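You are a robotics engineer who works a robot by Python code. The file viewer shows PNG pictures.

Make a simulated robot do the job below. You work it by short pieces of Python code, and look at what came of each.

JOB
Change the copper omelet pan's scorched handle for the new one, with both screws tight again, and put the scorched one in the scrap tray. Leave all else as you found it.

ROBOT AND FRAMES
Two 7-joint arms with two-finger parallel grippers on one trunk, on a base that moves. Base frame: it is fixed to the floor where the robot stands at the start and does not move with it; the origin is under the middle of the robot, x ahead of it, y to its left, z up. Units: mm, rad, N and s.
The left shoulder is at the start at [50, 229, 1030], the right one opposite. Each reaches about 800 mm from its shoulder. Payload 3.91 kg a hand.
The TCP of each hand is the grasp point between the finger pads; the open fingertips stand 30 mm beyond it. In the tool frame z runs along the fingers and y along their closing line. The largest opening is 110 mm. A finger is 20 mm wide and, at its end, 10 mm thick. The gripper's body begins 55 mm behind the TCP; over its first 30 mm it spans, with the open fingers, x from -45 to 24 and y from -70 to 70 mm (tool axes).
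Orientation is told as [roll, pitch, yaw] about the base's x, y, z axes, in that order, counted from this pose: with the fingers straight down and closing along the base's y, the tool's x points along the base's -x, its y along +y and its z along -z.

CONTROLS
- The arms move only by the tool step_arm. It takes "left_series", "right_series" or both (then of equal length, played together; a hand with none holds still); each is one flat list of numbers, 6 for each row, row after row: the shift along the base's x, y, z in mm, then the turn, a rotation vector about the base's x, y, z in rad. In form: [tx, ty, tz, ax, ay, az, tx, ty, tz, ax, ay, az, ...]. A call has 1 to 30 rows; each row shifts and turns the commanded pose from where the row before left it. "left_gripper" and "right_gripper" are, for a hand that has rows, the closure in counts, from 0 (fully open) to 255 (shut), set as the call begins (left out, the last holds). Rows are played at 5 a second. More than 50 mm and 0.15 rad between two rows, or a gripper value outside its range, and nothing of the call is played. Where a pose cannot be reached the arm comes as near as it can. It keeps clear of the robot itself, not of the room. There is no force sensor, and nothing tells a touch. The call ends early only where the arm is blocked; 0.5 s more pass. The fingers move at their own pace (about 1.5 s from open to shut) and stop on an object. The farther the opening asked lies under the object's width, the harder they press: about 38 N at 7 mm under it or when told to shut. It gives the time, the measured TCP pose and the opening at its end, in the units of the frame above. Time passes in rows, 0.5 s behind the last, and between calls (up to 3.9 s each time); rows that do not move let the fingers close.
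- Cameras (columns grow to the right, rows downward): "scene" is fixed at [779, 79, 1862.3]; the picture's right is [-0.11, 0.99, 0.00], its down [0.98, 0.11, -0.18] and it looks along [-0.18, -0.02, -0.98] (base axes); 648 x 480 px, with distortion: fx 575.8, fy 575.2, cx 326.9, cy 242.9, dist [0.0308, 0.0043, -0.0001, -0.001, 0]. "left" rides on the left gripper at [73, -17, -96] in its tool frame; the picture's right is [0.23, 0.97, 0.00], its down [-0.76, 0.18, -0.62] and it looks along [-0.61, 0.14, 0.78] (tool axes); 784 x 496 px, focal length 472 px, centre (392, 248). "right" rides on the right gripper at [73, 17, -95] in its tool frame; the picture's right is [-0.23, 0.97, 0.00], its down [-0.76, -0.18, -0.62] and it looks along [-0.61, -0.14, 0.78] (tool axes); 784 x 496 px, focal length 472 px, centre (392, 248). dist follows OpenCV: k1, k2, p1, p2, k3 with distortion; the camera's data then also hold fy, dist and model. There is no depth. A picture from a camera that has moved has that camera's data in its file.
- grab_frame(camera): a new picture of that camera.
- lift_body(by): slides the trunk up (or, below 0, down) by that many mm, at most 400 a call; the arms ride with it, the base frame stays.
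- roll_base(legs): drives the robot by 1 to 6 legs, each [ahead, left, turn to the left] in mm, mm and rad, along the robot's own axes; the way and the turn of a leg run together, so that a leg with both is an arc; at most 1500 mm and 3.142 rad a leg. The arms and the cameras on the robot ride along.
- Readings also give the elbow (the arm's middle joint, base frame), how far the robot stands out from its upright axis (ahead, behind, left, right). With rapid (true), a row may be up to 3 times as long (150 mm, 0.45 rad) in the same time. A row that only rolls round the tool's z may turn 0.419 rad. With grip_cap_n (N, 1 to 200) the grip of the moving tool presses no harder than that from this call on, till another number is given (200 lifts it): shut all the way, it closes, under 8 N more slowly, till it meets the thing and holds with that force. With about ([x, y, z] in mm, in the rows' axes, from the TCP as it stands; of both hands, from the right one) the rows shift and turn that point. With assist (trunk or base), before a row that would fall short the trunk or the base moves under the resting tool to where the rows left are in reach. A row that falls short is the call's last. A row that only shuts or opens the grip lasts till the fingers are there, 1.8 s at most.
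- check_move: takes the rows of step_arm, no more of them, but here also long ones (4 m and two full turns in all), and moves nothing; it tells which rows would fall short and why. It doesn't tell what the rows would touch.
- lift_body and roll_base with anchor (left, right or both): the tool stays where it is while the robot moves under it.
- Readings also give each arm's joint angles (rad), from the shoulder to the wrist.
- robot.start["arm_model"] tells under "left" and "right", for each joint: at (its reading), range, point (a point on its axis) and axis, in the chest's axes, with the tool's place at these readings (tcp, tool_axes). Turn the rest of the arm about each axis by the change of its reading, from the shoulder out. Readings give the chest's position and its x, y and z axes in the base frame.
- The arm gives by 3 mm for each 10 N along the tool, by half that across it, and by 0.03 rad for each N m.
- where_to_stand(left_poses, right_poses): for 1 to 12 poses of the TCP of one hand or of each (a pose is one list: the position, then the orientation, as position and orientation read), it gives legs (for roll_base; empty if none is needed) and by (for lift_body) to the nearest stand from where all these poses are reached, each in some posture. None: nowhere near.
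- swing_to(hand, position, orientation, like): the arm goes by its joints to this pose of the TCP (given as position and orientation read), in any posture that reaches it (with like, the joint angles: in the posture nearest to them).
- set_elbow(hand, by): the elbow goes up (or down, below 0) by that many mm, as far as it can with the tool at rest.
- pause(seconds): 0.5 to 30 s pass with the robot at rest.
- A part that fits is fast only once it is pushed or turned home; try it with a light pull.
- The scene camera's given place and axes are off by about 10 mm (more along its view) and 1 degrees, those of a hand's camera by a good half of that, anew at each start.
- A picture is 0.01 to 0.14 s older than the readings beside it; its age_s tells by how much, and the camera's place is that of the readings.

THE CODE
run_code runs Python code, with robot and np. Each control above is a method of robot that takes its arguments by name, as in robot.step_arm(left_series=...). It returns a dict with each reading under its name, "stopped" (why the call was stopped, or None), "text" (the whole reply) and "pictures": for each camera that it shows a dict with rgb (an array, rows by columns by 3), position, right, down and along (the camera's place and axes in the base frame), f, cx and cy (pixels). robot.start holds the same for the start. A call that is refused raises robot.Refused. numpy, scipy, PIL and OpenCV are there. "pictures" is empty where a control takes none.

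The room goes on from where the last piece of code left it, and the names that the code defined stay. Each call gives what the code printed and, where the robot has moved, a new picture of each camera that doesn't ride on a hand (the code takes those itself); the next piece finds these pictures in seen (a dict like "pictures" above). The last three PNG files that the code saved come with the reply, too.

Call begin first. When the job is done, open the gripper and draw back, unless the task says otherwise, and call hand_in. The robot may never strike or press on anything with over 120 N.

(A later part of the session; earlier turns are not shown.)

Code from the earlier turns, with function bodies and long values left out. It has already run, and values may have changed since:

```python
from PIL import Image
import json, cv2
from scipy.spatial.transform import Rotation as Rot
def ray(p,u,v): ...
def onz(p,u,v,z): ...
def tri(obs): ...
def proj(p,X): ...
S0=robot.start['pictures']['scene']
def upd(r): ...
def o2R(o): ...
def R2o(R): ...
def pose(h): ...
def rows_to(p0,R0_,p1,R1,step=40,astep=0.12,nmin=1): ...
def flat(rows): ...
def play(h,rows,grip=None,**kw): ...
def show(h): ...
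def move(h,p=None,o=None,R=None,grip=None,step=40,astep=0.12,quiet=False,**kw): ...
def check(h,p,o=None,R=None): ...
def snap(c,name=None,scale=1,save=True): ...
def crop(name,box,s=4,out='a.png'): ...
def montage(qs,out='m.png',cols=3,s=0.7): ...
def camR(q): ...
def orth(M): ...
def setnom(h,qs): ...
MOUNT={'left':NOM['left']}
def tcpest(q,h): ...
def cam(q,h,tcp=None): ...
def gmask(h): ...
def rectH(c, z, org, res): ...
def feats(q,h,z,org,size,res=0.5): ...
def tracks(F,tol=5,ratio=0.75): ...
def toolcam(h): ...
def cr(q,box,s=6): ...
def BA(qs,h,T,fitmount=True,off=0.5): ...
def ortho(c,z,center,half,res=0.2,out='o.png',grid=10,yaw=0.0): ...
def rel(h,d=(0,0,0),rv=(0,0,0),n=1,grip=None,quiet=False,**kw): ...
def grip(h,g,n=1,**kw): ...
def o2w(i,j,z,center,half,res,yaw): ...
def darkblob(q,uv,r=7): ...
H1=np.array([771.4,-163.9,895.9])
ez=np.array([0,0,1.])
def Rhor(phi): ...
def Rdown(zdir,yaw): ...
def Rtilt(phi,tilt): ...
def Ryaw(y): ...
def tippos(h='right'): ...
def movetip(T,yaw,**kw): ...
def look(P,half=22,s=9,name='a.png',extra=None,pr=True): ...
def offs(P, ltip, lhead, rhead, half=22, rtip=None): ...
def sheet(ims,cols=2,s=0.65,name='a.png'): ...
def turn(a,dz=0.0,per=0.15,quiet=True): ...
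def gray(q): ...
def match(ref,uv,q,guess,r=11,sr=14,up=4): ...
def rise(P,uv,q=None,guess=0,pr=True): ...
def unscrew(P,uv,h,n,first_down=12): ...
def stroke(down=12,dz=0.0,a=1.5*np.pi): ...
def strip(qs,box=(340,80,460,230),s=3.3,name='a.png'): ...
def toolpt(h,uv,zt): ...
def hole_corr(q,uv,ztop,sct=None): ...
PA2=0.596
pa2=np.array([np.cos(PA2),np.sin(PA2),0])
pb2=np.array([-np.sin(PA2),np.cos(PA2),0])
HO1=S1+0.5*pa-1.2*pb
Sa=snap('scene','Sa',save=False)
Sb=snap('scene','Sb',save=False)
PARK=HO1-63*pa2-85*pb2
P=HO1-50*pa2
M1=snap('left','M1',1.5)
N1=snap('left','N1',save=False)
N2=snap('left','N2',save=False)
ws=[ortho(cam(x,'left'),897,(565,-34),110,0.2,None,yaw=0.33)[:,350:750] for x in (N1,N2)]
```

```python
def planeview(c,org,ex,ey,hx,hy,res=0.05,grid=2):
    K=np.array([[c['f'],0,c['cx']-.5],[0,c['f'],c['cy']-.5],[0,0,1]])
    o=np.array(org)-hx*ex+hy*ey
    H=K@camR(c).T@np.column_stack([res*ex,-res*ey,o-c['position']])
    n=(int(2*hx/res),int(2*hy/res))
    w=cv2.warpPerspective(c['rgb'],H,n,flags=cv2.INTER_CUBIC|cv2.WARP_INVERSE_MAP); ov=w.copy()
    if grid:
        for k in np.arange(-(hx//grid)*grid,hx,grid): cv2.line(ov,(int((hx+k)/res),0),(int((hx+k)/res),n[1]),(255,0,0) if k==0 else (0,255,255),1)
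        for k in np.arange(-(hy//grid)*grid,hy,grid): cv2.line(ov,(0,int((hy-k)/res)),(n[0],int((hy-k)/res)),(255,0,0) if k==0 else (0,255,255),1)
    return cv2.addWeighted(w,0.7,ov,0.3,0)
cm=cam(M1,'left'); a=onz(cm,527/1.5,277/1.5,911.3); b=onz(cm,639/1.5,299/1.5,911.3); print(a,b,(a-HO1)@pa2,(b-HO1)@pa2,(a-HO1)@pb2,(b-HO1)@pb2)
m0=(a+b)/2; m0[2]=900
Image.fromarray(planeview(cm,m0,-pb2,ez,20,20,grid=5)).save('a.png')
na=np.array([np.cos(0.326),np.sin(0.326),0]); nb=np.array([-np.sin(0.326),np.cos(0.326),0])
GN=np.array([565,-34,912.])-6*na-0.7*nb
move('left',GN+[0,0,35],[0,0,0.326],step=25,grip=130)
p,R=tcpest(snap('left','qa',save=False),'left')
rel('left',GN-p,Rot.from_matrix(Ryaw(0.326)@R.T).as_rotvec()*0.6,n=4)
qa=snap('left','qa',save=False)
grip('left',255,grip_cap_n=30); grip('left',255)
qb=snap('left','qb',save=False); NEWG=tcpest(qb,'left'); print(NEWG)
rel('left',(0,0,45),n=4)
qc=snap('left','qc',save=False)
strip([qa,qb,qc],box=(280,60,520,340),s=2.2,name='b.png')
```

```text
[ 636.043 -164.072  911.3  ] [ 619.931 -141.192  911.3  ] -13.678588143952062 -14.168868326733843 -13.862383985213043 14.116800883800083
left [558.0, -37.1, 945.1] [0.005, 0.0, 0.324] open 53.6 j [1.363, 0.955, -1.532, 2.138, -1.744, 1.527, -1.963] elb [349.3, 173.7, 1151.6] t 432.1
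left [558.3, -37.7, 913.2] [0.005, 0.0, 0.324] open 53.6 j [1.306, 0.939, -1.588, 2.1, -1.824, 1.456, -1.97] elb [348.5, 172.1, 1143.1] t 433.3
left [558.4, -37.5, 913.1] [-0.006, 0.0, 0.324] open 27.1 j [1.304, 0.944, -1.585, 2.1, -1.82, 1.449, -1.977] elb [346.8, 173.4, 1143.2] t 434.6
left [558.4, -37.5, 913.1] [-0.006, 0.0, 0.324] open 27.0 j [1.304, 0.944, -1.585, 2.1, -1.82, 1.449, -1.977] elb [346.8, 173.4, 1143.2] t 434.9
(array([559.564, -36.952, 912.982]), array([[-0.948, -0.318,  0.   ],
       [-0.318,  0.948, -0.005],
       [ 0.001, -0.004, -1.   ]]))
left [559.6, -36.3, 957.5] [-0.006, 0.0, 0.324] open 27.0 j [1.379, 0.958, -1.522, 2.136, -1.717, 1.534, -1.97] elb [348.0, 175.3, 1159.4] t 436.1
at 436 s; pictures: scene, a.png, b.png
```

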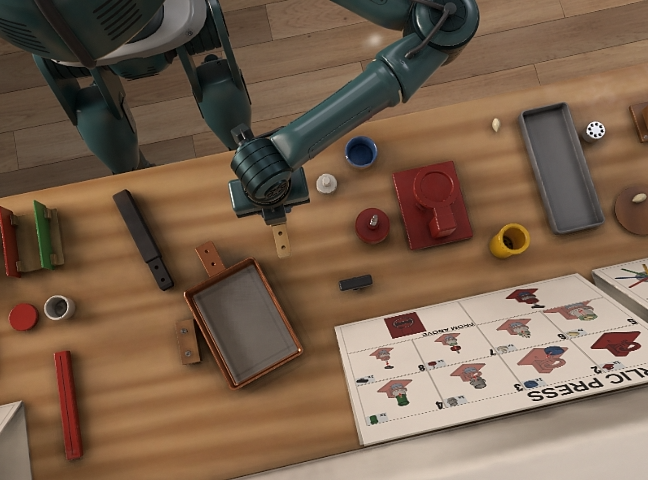

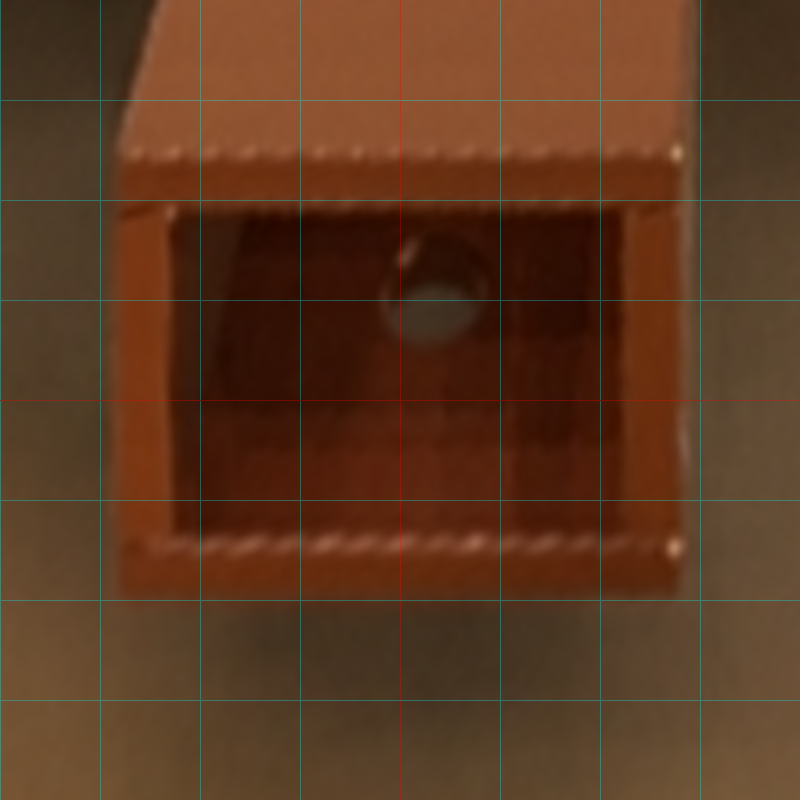

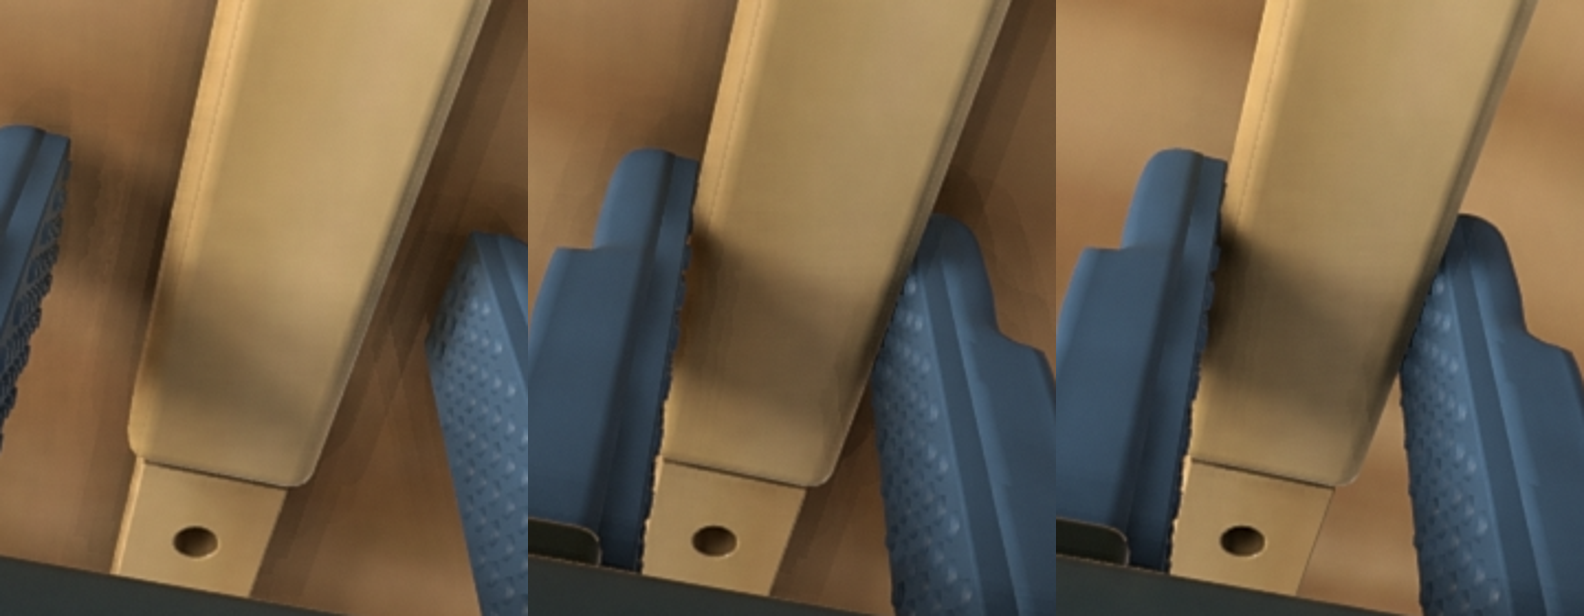

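```python
c1,c2,c3=cam(N1,'left'),cam(N2,'left'),cam(qb,'left')
print('hole tri',tri([(c1,*proj(c1,o2w(557,360,897,(565,-34),110,0.2,0.33))),(c2,*proj(c2,o2w(553,352,897,(565,-34),110,0.2,0.33))),(c3,365,305.9)]))
hT=toolpt('left',(365,305.9),913-898.0); print(hT)
def predcam(h,p,R):
    P,M=MOUNT[h];C=R@M;return dict(position=np.array(p)+R@P,right=C[:,0],down=C[:,1],along=C[:,2],f=471.7,cx=392,cy=248)
mouth=HO1-14*pa2; mouth[2]=905
for p in ([790,-270,1110],[770,-290,1110]):
    for yaw in (1.4,1.6,1.8,3.0,3.2,3.4,3.6):
        c=predcam('right',p,Ryaw(yaw)); print(p,yaw,proj(c,mouth),np.linalg.norm(c['position']-mouth).round())
```

```text
hole tri (array([602.98 , -22.116, 895.279]), [0.7, 0.9, 0.4])
[-43.286  -0.448  15.   ]
[790, -270, 1110] 1.4 [692.555  96.224] 379.0
[790, -270, 1110] 1.6 [653.249 149.207] 386.0
[790, -270, 1110] 1.8 [610.738 191.492] 392.0
[790, -270, 1110] 3.0 [334.399 269.641] 403.0
[790, -270, 1110] 3.2 [287.924 257.079] 400.0
[790, -270, 1110] 3.4 [241.919 236.85 ] 396.0
[790, -270, 1110] 3.6 [196.803 208.288] 391.0
[770, -290, 1110] 1.4 [662.161 133.758] 382.0
[770, -290, 1110] 1.6 [621.031 178.652] 388.0
[770, -290, 1110] 1.8 [577.574 213.771] 394.0
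[770, -290, 1110] 3.0 [302.223 259.366] 399.0
[770, -290, 1110] 3.2 [256.497 241.521] 396.0
[770, -290, 1110] 3.4 [211.557 215.624] 391.0
[770, -290, 1110] 3.6 [168.003 180.87 ] 386.0
at 436 s; pictures: none, as the robot has not moved
```

```python
RI=Ryaw(PA2)
PFIN=HO1-RI@np.array([-43.3,-0.45,0]); PFIN[2]=922.8; print(PFIN)
PRE=PFIN-62*pa2
move('left',[530,-70,965],[0,0,0.45],quiet=True)
move('left',PRE+[0,0,40],R=RI,step=30)
move('left',PRE,R=RI,step=15)
move('right',[770,-340,1170],[0,0,-1.3],quiet=True)
move('right',[775,-285,1115],[0,0,-2.78])
q=snap('right','RO',1.5)
```

```text
[ 603.495 -168.855  922.8  ]
left [551.0, -202.9, 962.2] [0.0, 0.002, 0.597] open 27.0 j [1.361, 0.45, -1.536, 2.161, -1.758, 1.627, -1.173] elb [469.7, 87.7, 1141.0] t 438.4
left [554.2, -204.4, 922.0] [0.0, 0.004, 0.597] open 27.0 j [1.293, 0.447, -1.607, 2.121, -1.864, 1.567, -1.197] elb [471.3, 84.3, 1120.0] t 439.3
right [773.9, -285.2, 1115.1] [0.003, 0.003, -2.779] open 32.8 j [2.093, 0.405, -1.997, 1.491, -1.077, 1.431, 0.915] elb [670.6, -566.4, 1339.5] t 445.4
at 445 s; pictures: scene, RO.png
```

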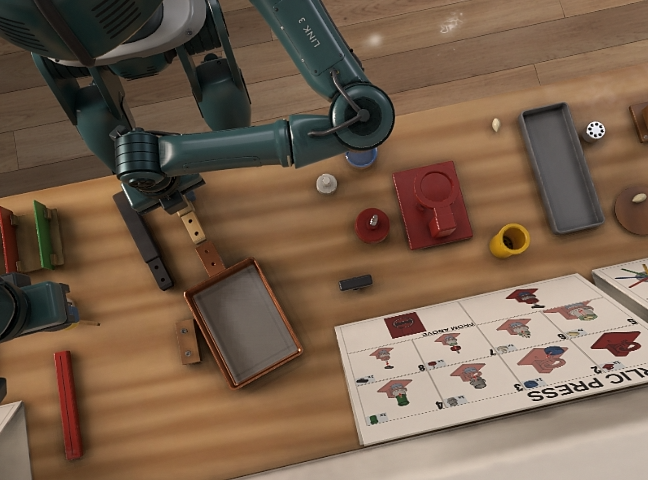

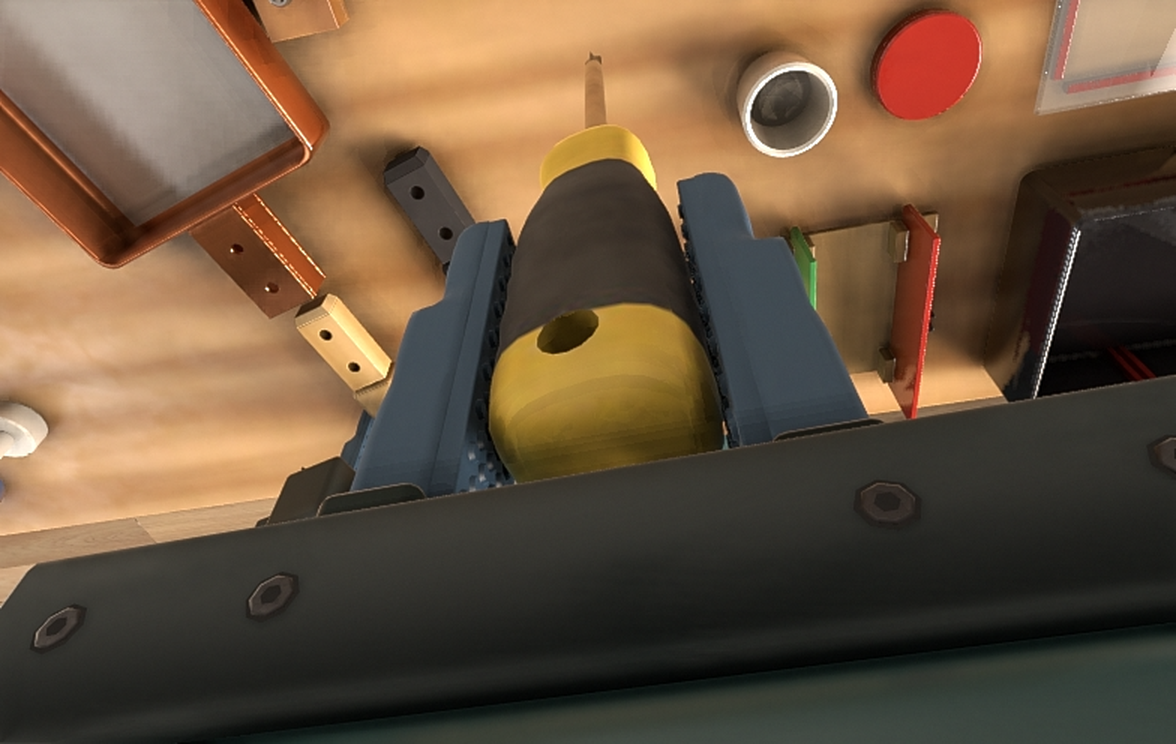

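```python
RO1=q
best=[]
for yaw in np.arange(-4.0,-1.0,0.1):
    R=Ryaw(yaw); P,M=MOUNT['right']
    cp=mouth+170*pa2; tcp=cp-R@P; tcp[2]=1110
    c=predcam('right',tcp,R); uv=proj(c,mouth)
    if uv[0]<230 or uv[0]>560: print(round(yaw,1),tcp,uv)
```

```text
-4.0 [ 734.325    1.185 1110.   ] [ 739.893 -173.488]
-3.9 [ 728.653   -2.538 1110.   ] [ 726.657 -128.4  ]
-3.8 [ 723.38    -6.808 1110.   ] [711.3   -87.072]
-3.7 [ 718.561  -11.584 1110.   ] [694.217 -49.415]
-3.6 [ 714.242  -16.817 1110.   ] [675.738 -15.295]
-3.5 [ 710.467  -22.454 1110.   ] [656.142  15.445]
-3.4 [ 707.274  -28.441 1110.   ] [635.656  42.973]
-3.3 [ 704.694  -34.716 1110.   ] [614.469  67.46 ]
-3.2 [ 702.754  -41.218 1110.   ] [592.731  89.069]
-3.1 [ 701.473  -47.881 1110.   ] [570.565 107.953]
-1.6 [ 754.483 -123.727 1110.   ] [223.67  119.915]
-1.5 [ 761.18  -124.813 1110.   ] [201.033 102.83 ]
-1.4 [ 767.952 -125.225 1110.   ] [178.726  83.093]
-1.3 [ 774.732 -124.96  1110.   ] [156.853  60.556]
-1.2 [ 781.451 -124.018 1110.   ] [135.548  35.06 ]
-1.1 [ 788.043 -122.411 1110.   ] [114.973   6.433]
at 445 s; pictures: none, as the robot has not moved
```

```python
move('right',[775,-200,1135],[0,0,-2.0],quiet=True)
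move('right',[761,-125,1120],[0,0,-1.5])
RO2=snap('right','RO2',1)
ws=[ortho(cam(x,'right'),z,mouth-5*pa2,55,0.125,None,yaw=PA2,grid=5)[:,260:620] for x in (RO1,RO2) for z in (911.3,908.3)]
Image.fromarray(np.hstack(ws)).save('o.png')
```

```text
right [760.2, -124.7, 1119.9] [0.001, 0.002, -1.502] open 32.8 j [1.894, -0.108, -1.785, 0.852, -1.169, 1.6, -0.382] elb [650.2, -405.1, 1292.5] t 448.6
at 449 s; pictures: scene, RO2.png, o.png
```

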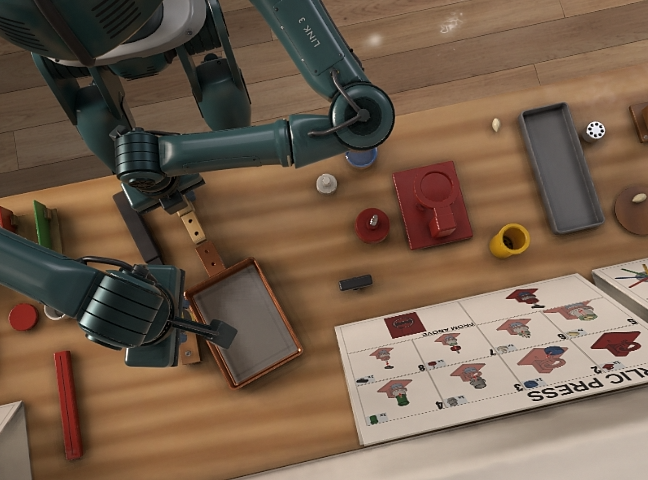

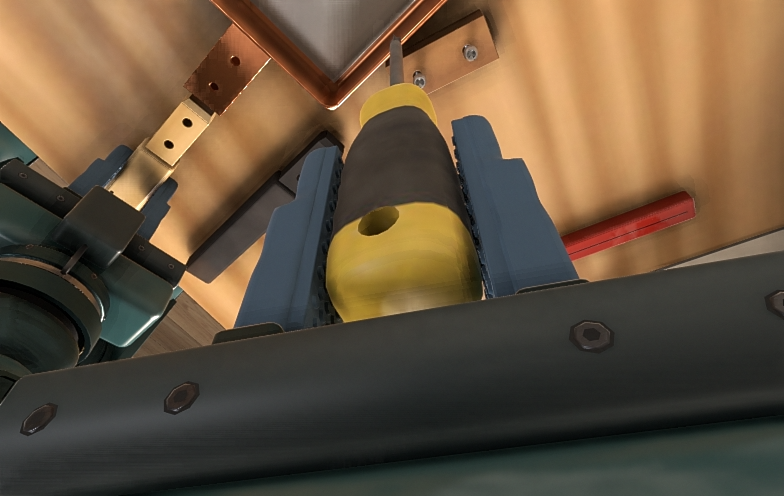

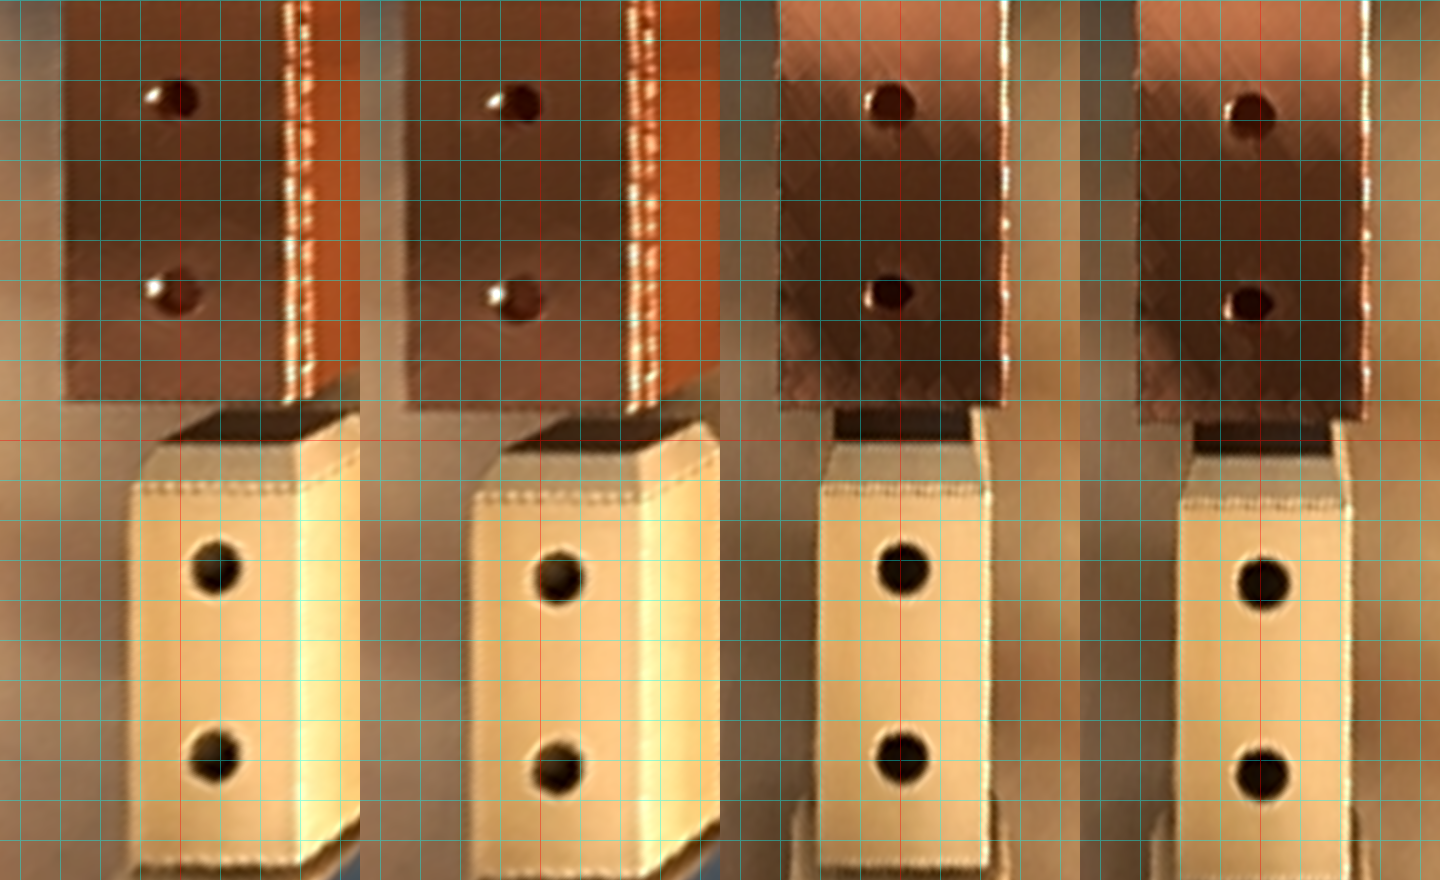

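```python
rel('left',1.0*pb2+1.1*ez+3*pa2,(0,0,0.009),n=2)
def rview(z=911.3,cen=None,half=55):
    q=snap('right','rv',save=False)
    return ortho(cam(q,'right'),z,mouth-5*pa2 if cen is None else cen,half,0.125,None,yaw=PA2,grid=5)[:,int(half*8)-180:int(half*8)+180]
ws=[rview()]
rel('left',6*pa2,n=3); ws.append(rview())
rel('left',6*pa2,n=3); ws.append(rview())
Image.fromarray(np.hstack(ws)).save('o.png')
```

```text
left [555.5, -202.2, 923.6] [0.0, 0.003, 0.607] open 27.0 j [1.293, 0.452, -1.606, 2.117, -1.862, 1.567, -1.197] elb [467.0, 81.7, 1120.5] t 449.2
left [561.2, -198.4, 924.4] [0.0, 0.003, 0.607] open 27.0 j [1.297, 0.461, -1.6, 2.103, -1.857, 1.564, -1.218] elb [465.7, 88.5, 1121.0] t 450.2
left [565.8, -195.3, 923.8] [0.0, 0.003, 0.609] open 27.0 j [1.3, 0.466, -1.597, 2.084, -1.852, 1.56, -1.243] elb [465.0, 88.2, 1123.1] t 451.2
at 451 s; pictures: scene, o.png
```

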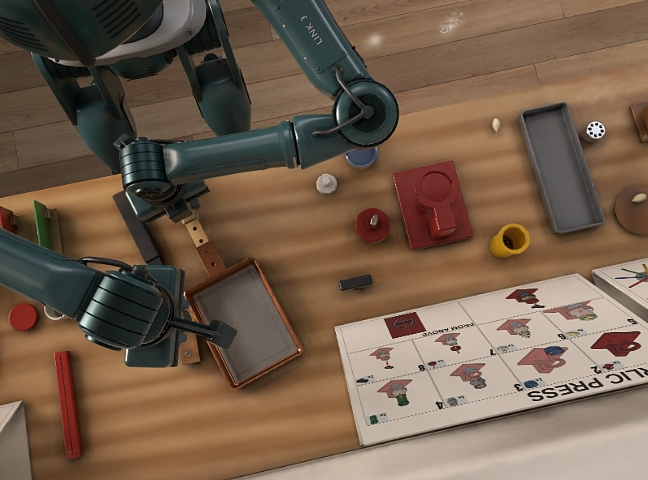

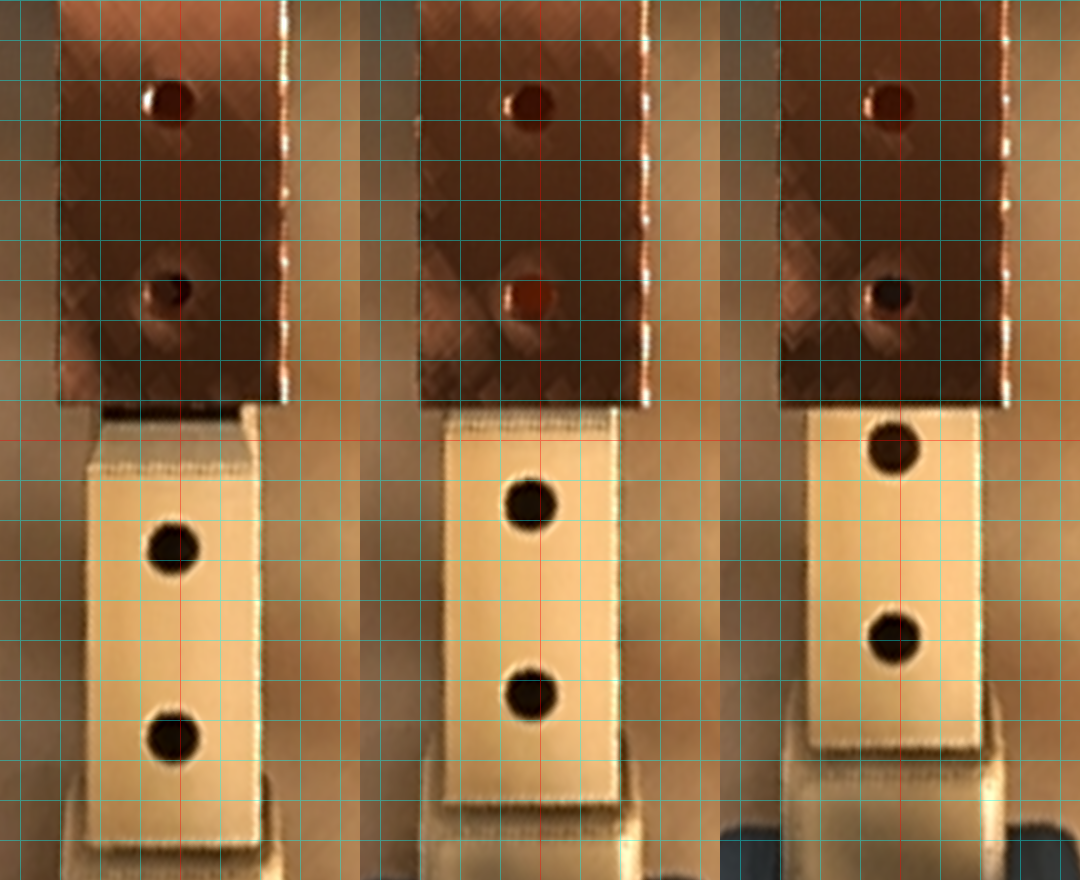

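```python
ws=[]
for d in (12,14,14):
    rel('left',d*pa2,n=5); ws.append(rview())
Image.fromarray(np.hstack(ws)).save('o.png')
q=snap('left','qa',save=False); strip([q],box=(300,240,450,340),s=6)
```

```text
left [576.6, -188.5, 924.4] [0.0, 0.003, 0.607] open 27.0 j [1.306, 0.473, -1.593, 2.051, -1.843, 1.553, -1.283] elb [464.4, 90.8, 1125.2] t 452.6
left [586.2, -181.1, 924.0] [-0.001, 0.008, 0.605] open 27.0 j [1.311, 0.482, -1.587, 2.016, -1.831, 1.546, -1.328] elb [462.8, 93.5, 1128.3] t 454.0
left [597.8, -173.2, 925.0] [0.0, 0.005, 0.605] open 27.0 j [1.316, 0.49, -1.581, 1.977, -1.822, 1.539, -1.375] elb [460.1, 95.5, 1129.4] t 455.2
at 455 s; pictures: scene, o.png, a.png
```

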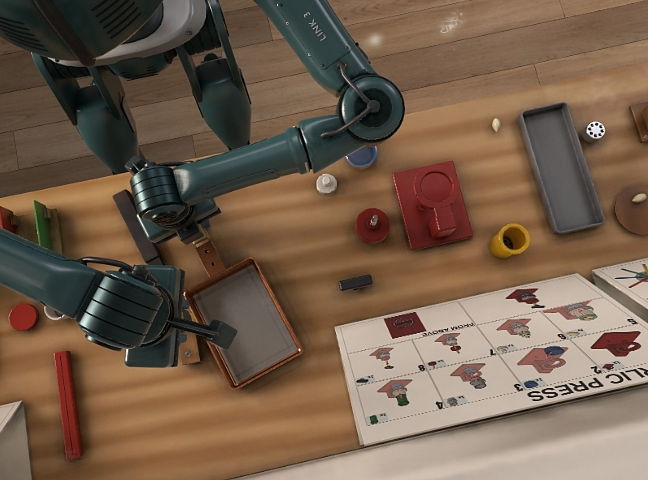

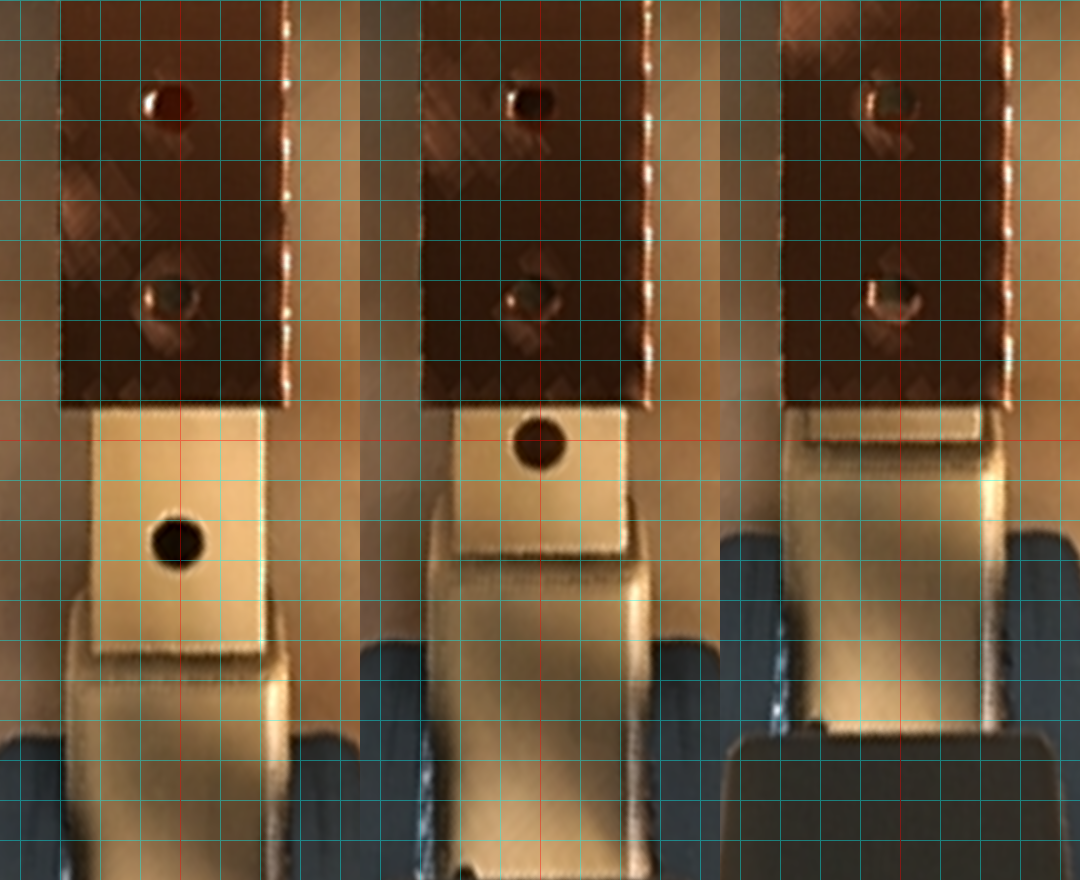

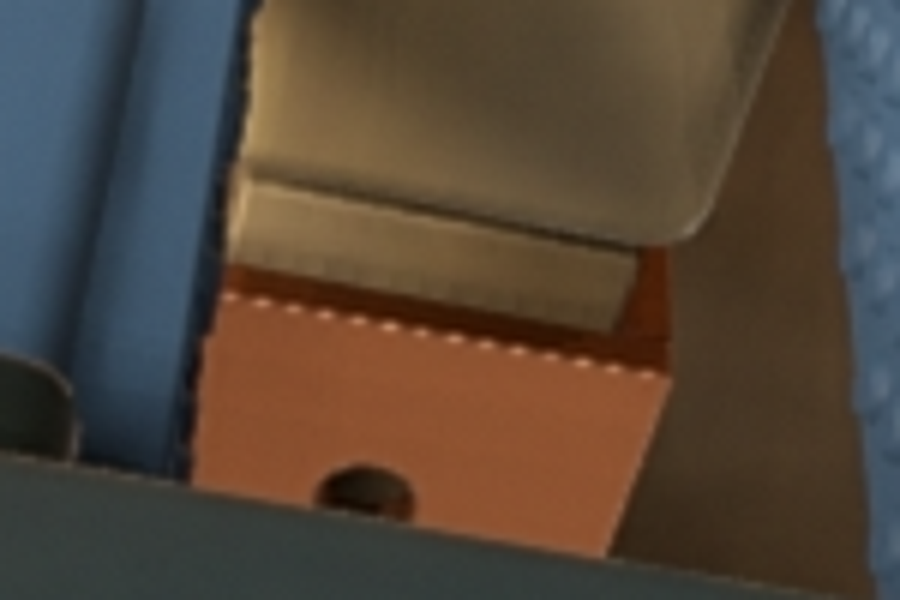

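```python
ws=[];qs=[]
for d in (3.5,1.5,1.5):
    rel('left',d*pa2,n=3); ws.append(rview()); qs.append(snap('left','qa',save=False))
Image.fromarray(np.hstack(ws)).save('o.png')
strip(qs,box=(320,240,430,340),s=4.5)
```

```text
left [599.8, -170.6, 924.7] [0.0, 0.005, 0.605] open 27.0 j [1.318, 0.49, -1.58, 1.965, -1.82, 1.538, -1.388] elb [459.5, 93.8, 1128.6] t 456.0
left [603.3, -170.4, 924.6] [0.001, 0.0, 0.606] open 27.0 j [1.318, 0.492, -1.58, 1.963, -1.824, 1.538, -1.391] elb [459.5, 93.8, 1128.6] t 456.7
left [603.5, -169.9, 924.2] [0.001, 0.002, 0.606] open 27.0 j [1.319, 0.49, -1.58, 1.957, -1.82, 1.538, -1.395] elb [463.6, 93.3, 1129.3] t 457.4
at 457 s; pictures: scene, o.png, a.png
```

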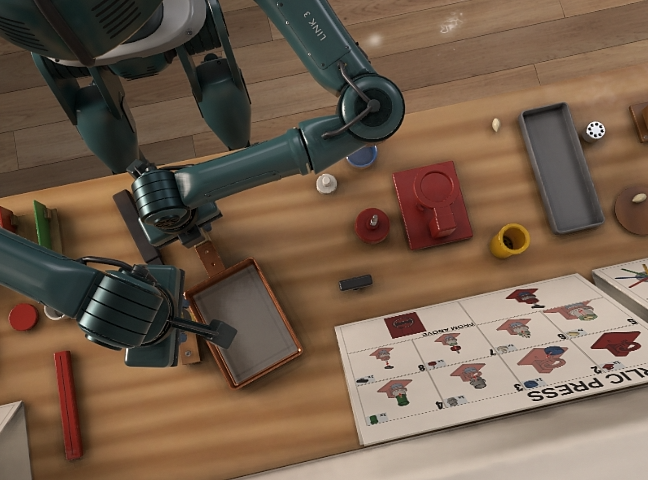

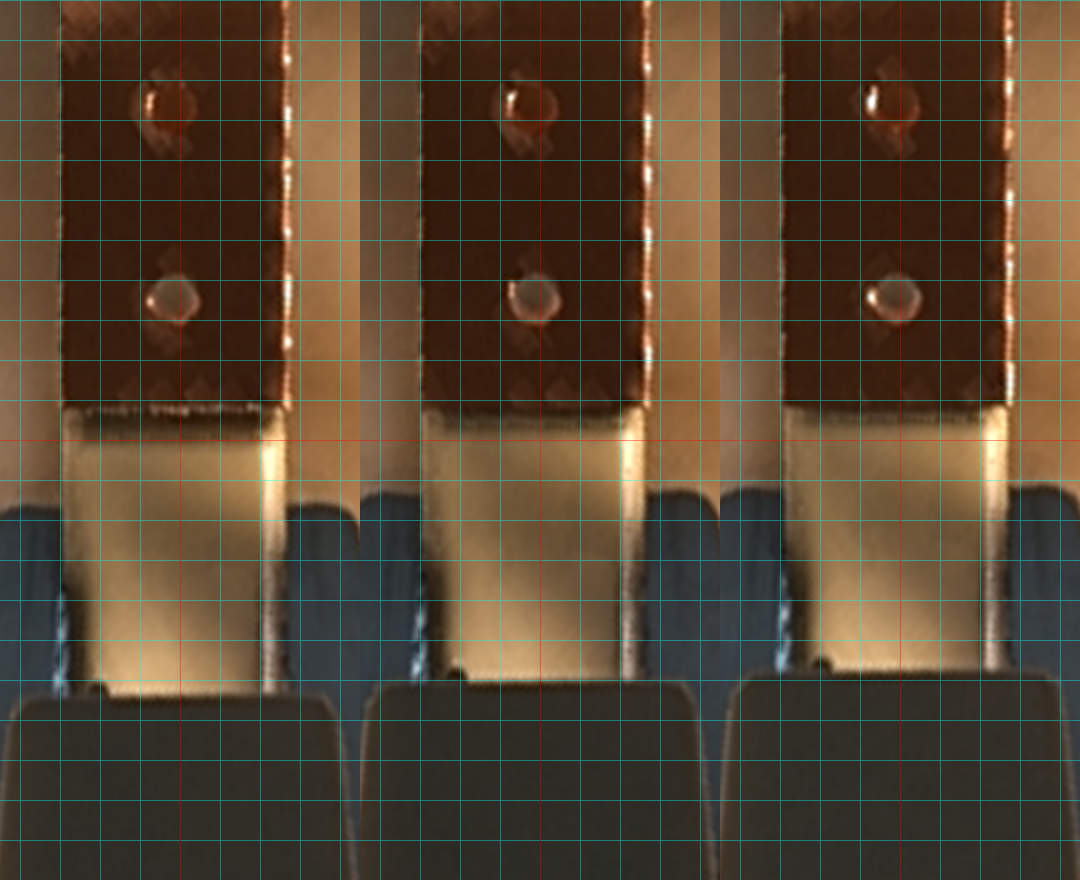

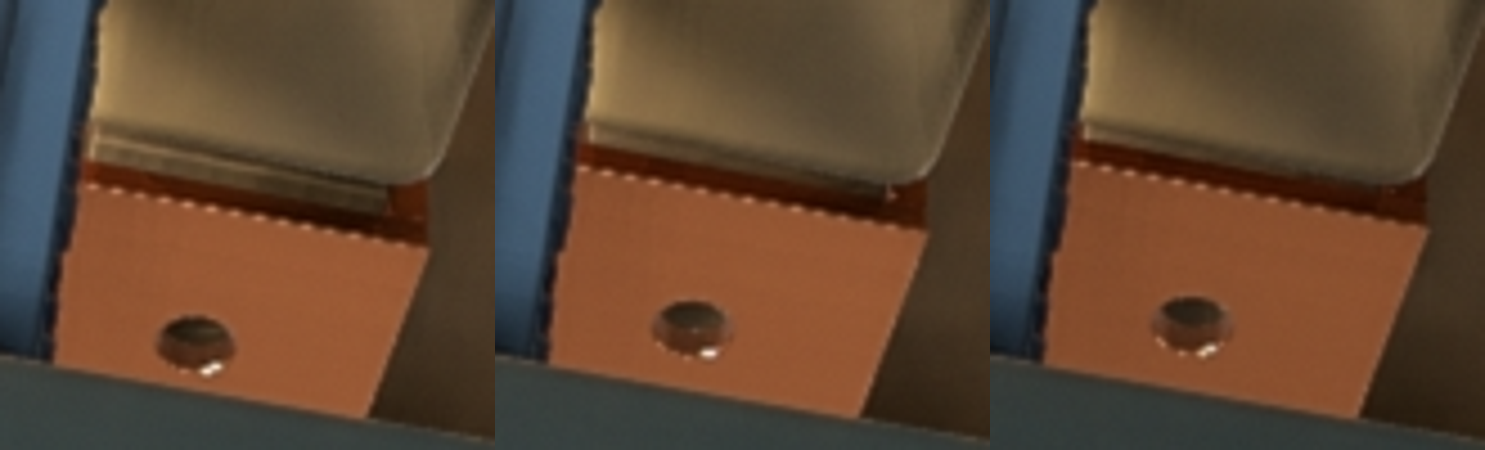

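```python
rel('left',1.0*pa2,n=2); qa=snap('left','qa',save=False)
rel('left',-0.8*pa2-0.8*ez,n=2,quiet=True); 
grip('left',150,n=2); qb=snap('left','qb',save=False)
strip([qa,qb],box=(320,240,430,340),s=4.5)
move('right',[775,-300,1150],[0,0,-1.5])
rel('left',(0,0,60),n=3,quiet=True)
RT=Rot.from_rotvec(0.42*pb2).as_matrix()@Ryaw(PA2)
P,M=MOUNT['left']; cp=HO1+12*pa2+[0,0,150]; tcp=cp-RT@P; print(tcp, proj(predcam('left',tcp,RT),HO1))
move('left',tcp,R=RT,step=25)
T1=snap('left','T1',1)
ortho(cam(T1,'left'),911.3,HO1+12*pa2,30,0.06,'o.png',yaw=PA2,grid=0);
```

```text
left [604.0, -168.1, 925.1] [0.0, 0.006, 0.604] open 27.0 j [1.319, 0.494, -1.578, 1.955, -1.817, 1.536, -1.403] elb [459.9, 95.3, 1129.5] t 458.1
left [604.5, -168.4, 924.8] [0.0, 0.003, 0.606] open 45.1 j [1.319, 0.494, -1.58, 1.957, -1.822, 1.536, -1.398] elb [459.6, 96.7, 1130.0] t 459.6
right [774.3, -301.5, 1151.1] [0.001, 0.0, -1.504] open 32.8 j [2.053, 0.476, -1.82, 1.487, -1.148, 1.592, -0.351] elb [675.6, -583.2, 1325.0] t 461.2
[ 659.893 -111.322  944.987] [360.225  82.359]
left [660.1, -112.7, 945.1] [-0.005, 0.426, 0.591] open 45.1 j [1.316, 0.461, -1.44, 1.412, -1.396, 1.698, -1.922] elb [470.1, 86.8, 1131.9] t 463.5
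at 463 s; pictures: scene, a.png, T1.png, o.png
```

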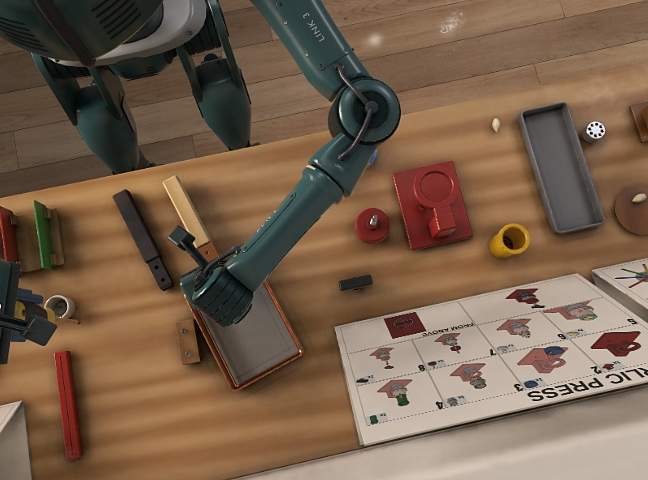

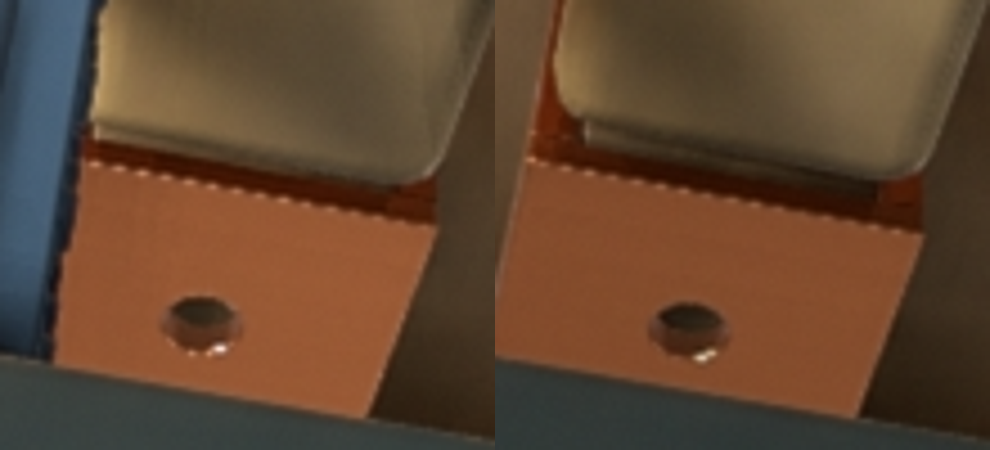

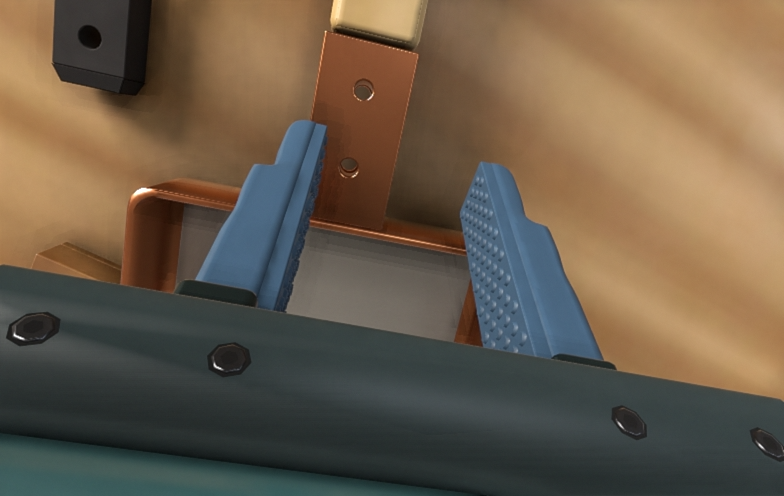

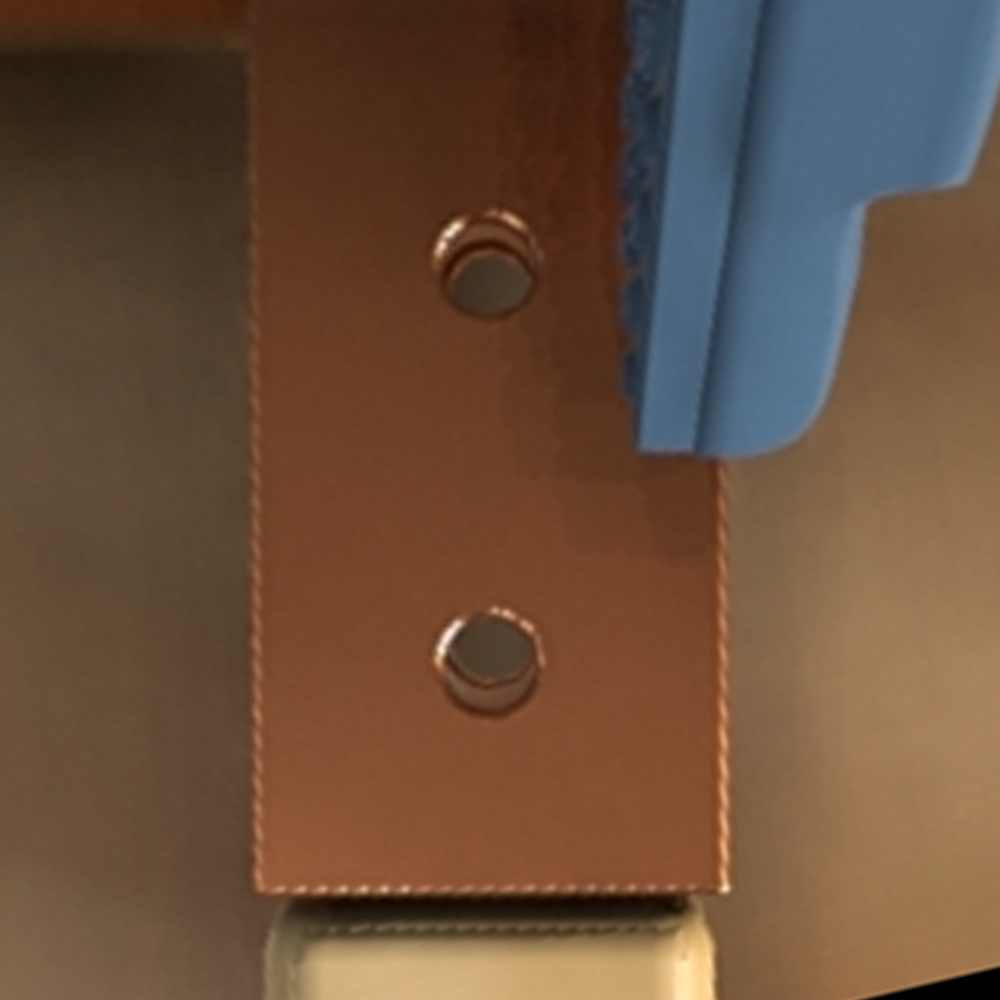

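```python
c=cam(T1,'left'); K1=o2w(490,660,911.3,HO1+12*pa2,30,0.06,PA2); K2=o2w(488,263,911.3,HO1+12*pa2,30,0.06,PA2); print(K1,K2)
rel('left',(0,0,45),n=2,quiet=True)
move('right',[740,-440,1180],[0,0,-0.5],quiet=True)
move('left',H1+[0,0,95],[0,0,PA2],grip=205,step=30)
qa=snap('left','qa',save=False)
move('left',H1+[0,0,48],[0,0,PA2],step=15)
qb=snap('left','qb',save=False); print(tcpest(qb,'left')[0])
ws=[ortho(cam(x,'left'),908.5,H1,20,0.06,None,yaw=PA2,grid=5) for x in (qa,qb)]
Image.fromarray(np.hstack(ws)).save('o.png')
```

```text
[ 641.231 -143.077  911.3  ] [ 660.877 -129.607  911.3  ]
left [771.6, -163.7, 990.7] [0.01, 0.001, 0.594] open 22.0 j [1.492, 0.148, -1.499, 1.169, -1.669, 1.602, -1.862] elb [525.8, 9.3, 1173.1] t 468.0
left [770.4, -163.6, 945.9] [-0.005, -0.008, 0.601] open 22.0 j [1.421, 0.154, -1.536, 1.169, -1.717, 1.515, -1.854] elb [523.4, 7.7, 1152.5] t 469.3
[ 771.228 -163.834  945.97 ]
at 469 s; pictures: scene, o.png
```

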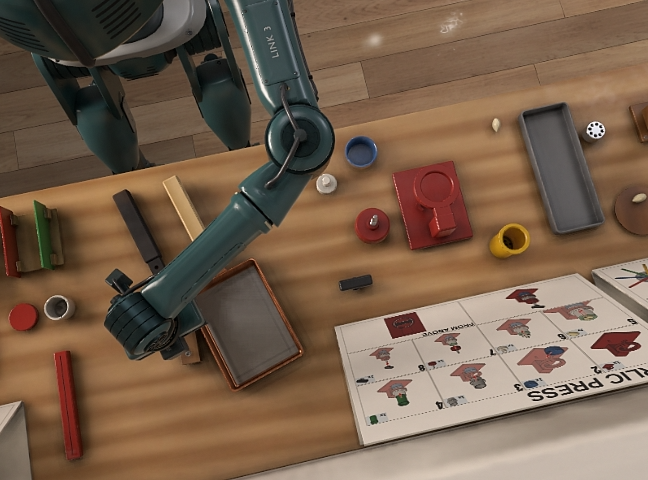

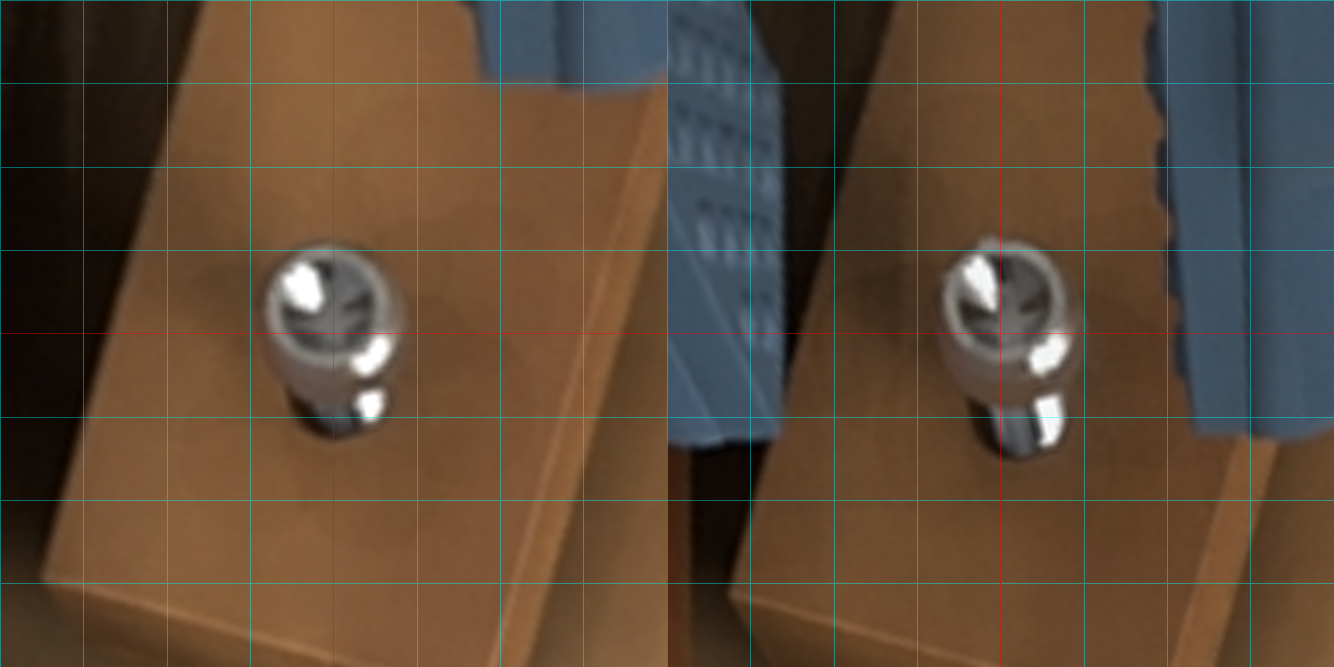

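```python
p,R=tcpest(qb,'left'); tg=H1+1.3*pa2-0.4*pb2; tg[2]=932.8
rel('left',tg-p,n=3)
qa=snap('left','qa',save=False)
grip('left',255,grip_cap_n=12); grip('left',255)
qb=snap('left','qb',save=False)
rel('left',(0,0,8),n=3); qc=snap('left','qc',save=False)
rel('left',(0,0,20),n=3); qd=snap('left','qd',save=False)
strip([qa,qb,qc,qd],box=(375,110,425,200),s=8)
```

```text
left [772.8, -163.8, 932.5] [-0.003, -0.008, 0.601] open 22.0 j [1.4, 0.143, -1.548, 1.141, -1.73, 1.492, -1.868] elb [526.0, 6.7, 1146.5] t 470.1
left [773.5, -163.2, 932.1] [-0.003, -0.008, 0.601] open 8.0 j [1.398, 0.145, -1.548, 1.147, -1.73, 1.492, -1.864] elb [526.0, 6.7, 1146.5] t 471.5
left [773.5, -163.1, 932.1] [-0.003, -0.008, 0.601] open 8.0 j [1.398, 0.145, -1.548, 1.147, -1.73, 1.492, -1.864] elb [526.0, 6.7, 1146.5] t 471.8
left [771.7, -164.2, 940.0] [-0.005, -0.008, 0.601] open 8.0 j [1.412, 0.147, -1.543, 1.154, -1.723, 1.504, -1.862] elb [521.9, 7.6, 1149.5] t 472.7
left [772.3, -163.9, 960.1] [-0.005, -0.008, 0.601] open 8.0 j [1.443, 0.152, -1.527, 1.168, -1.702, 1.538, -1.855] elb [524.2, 12.1, 1159.0] t 473.8
at 474 s; pictures: scene, a.png
```

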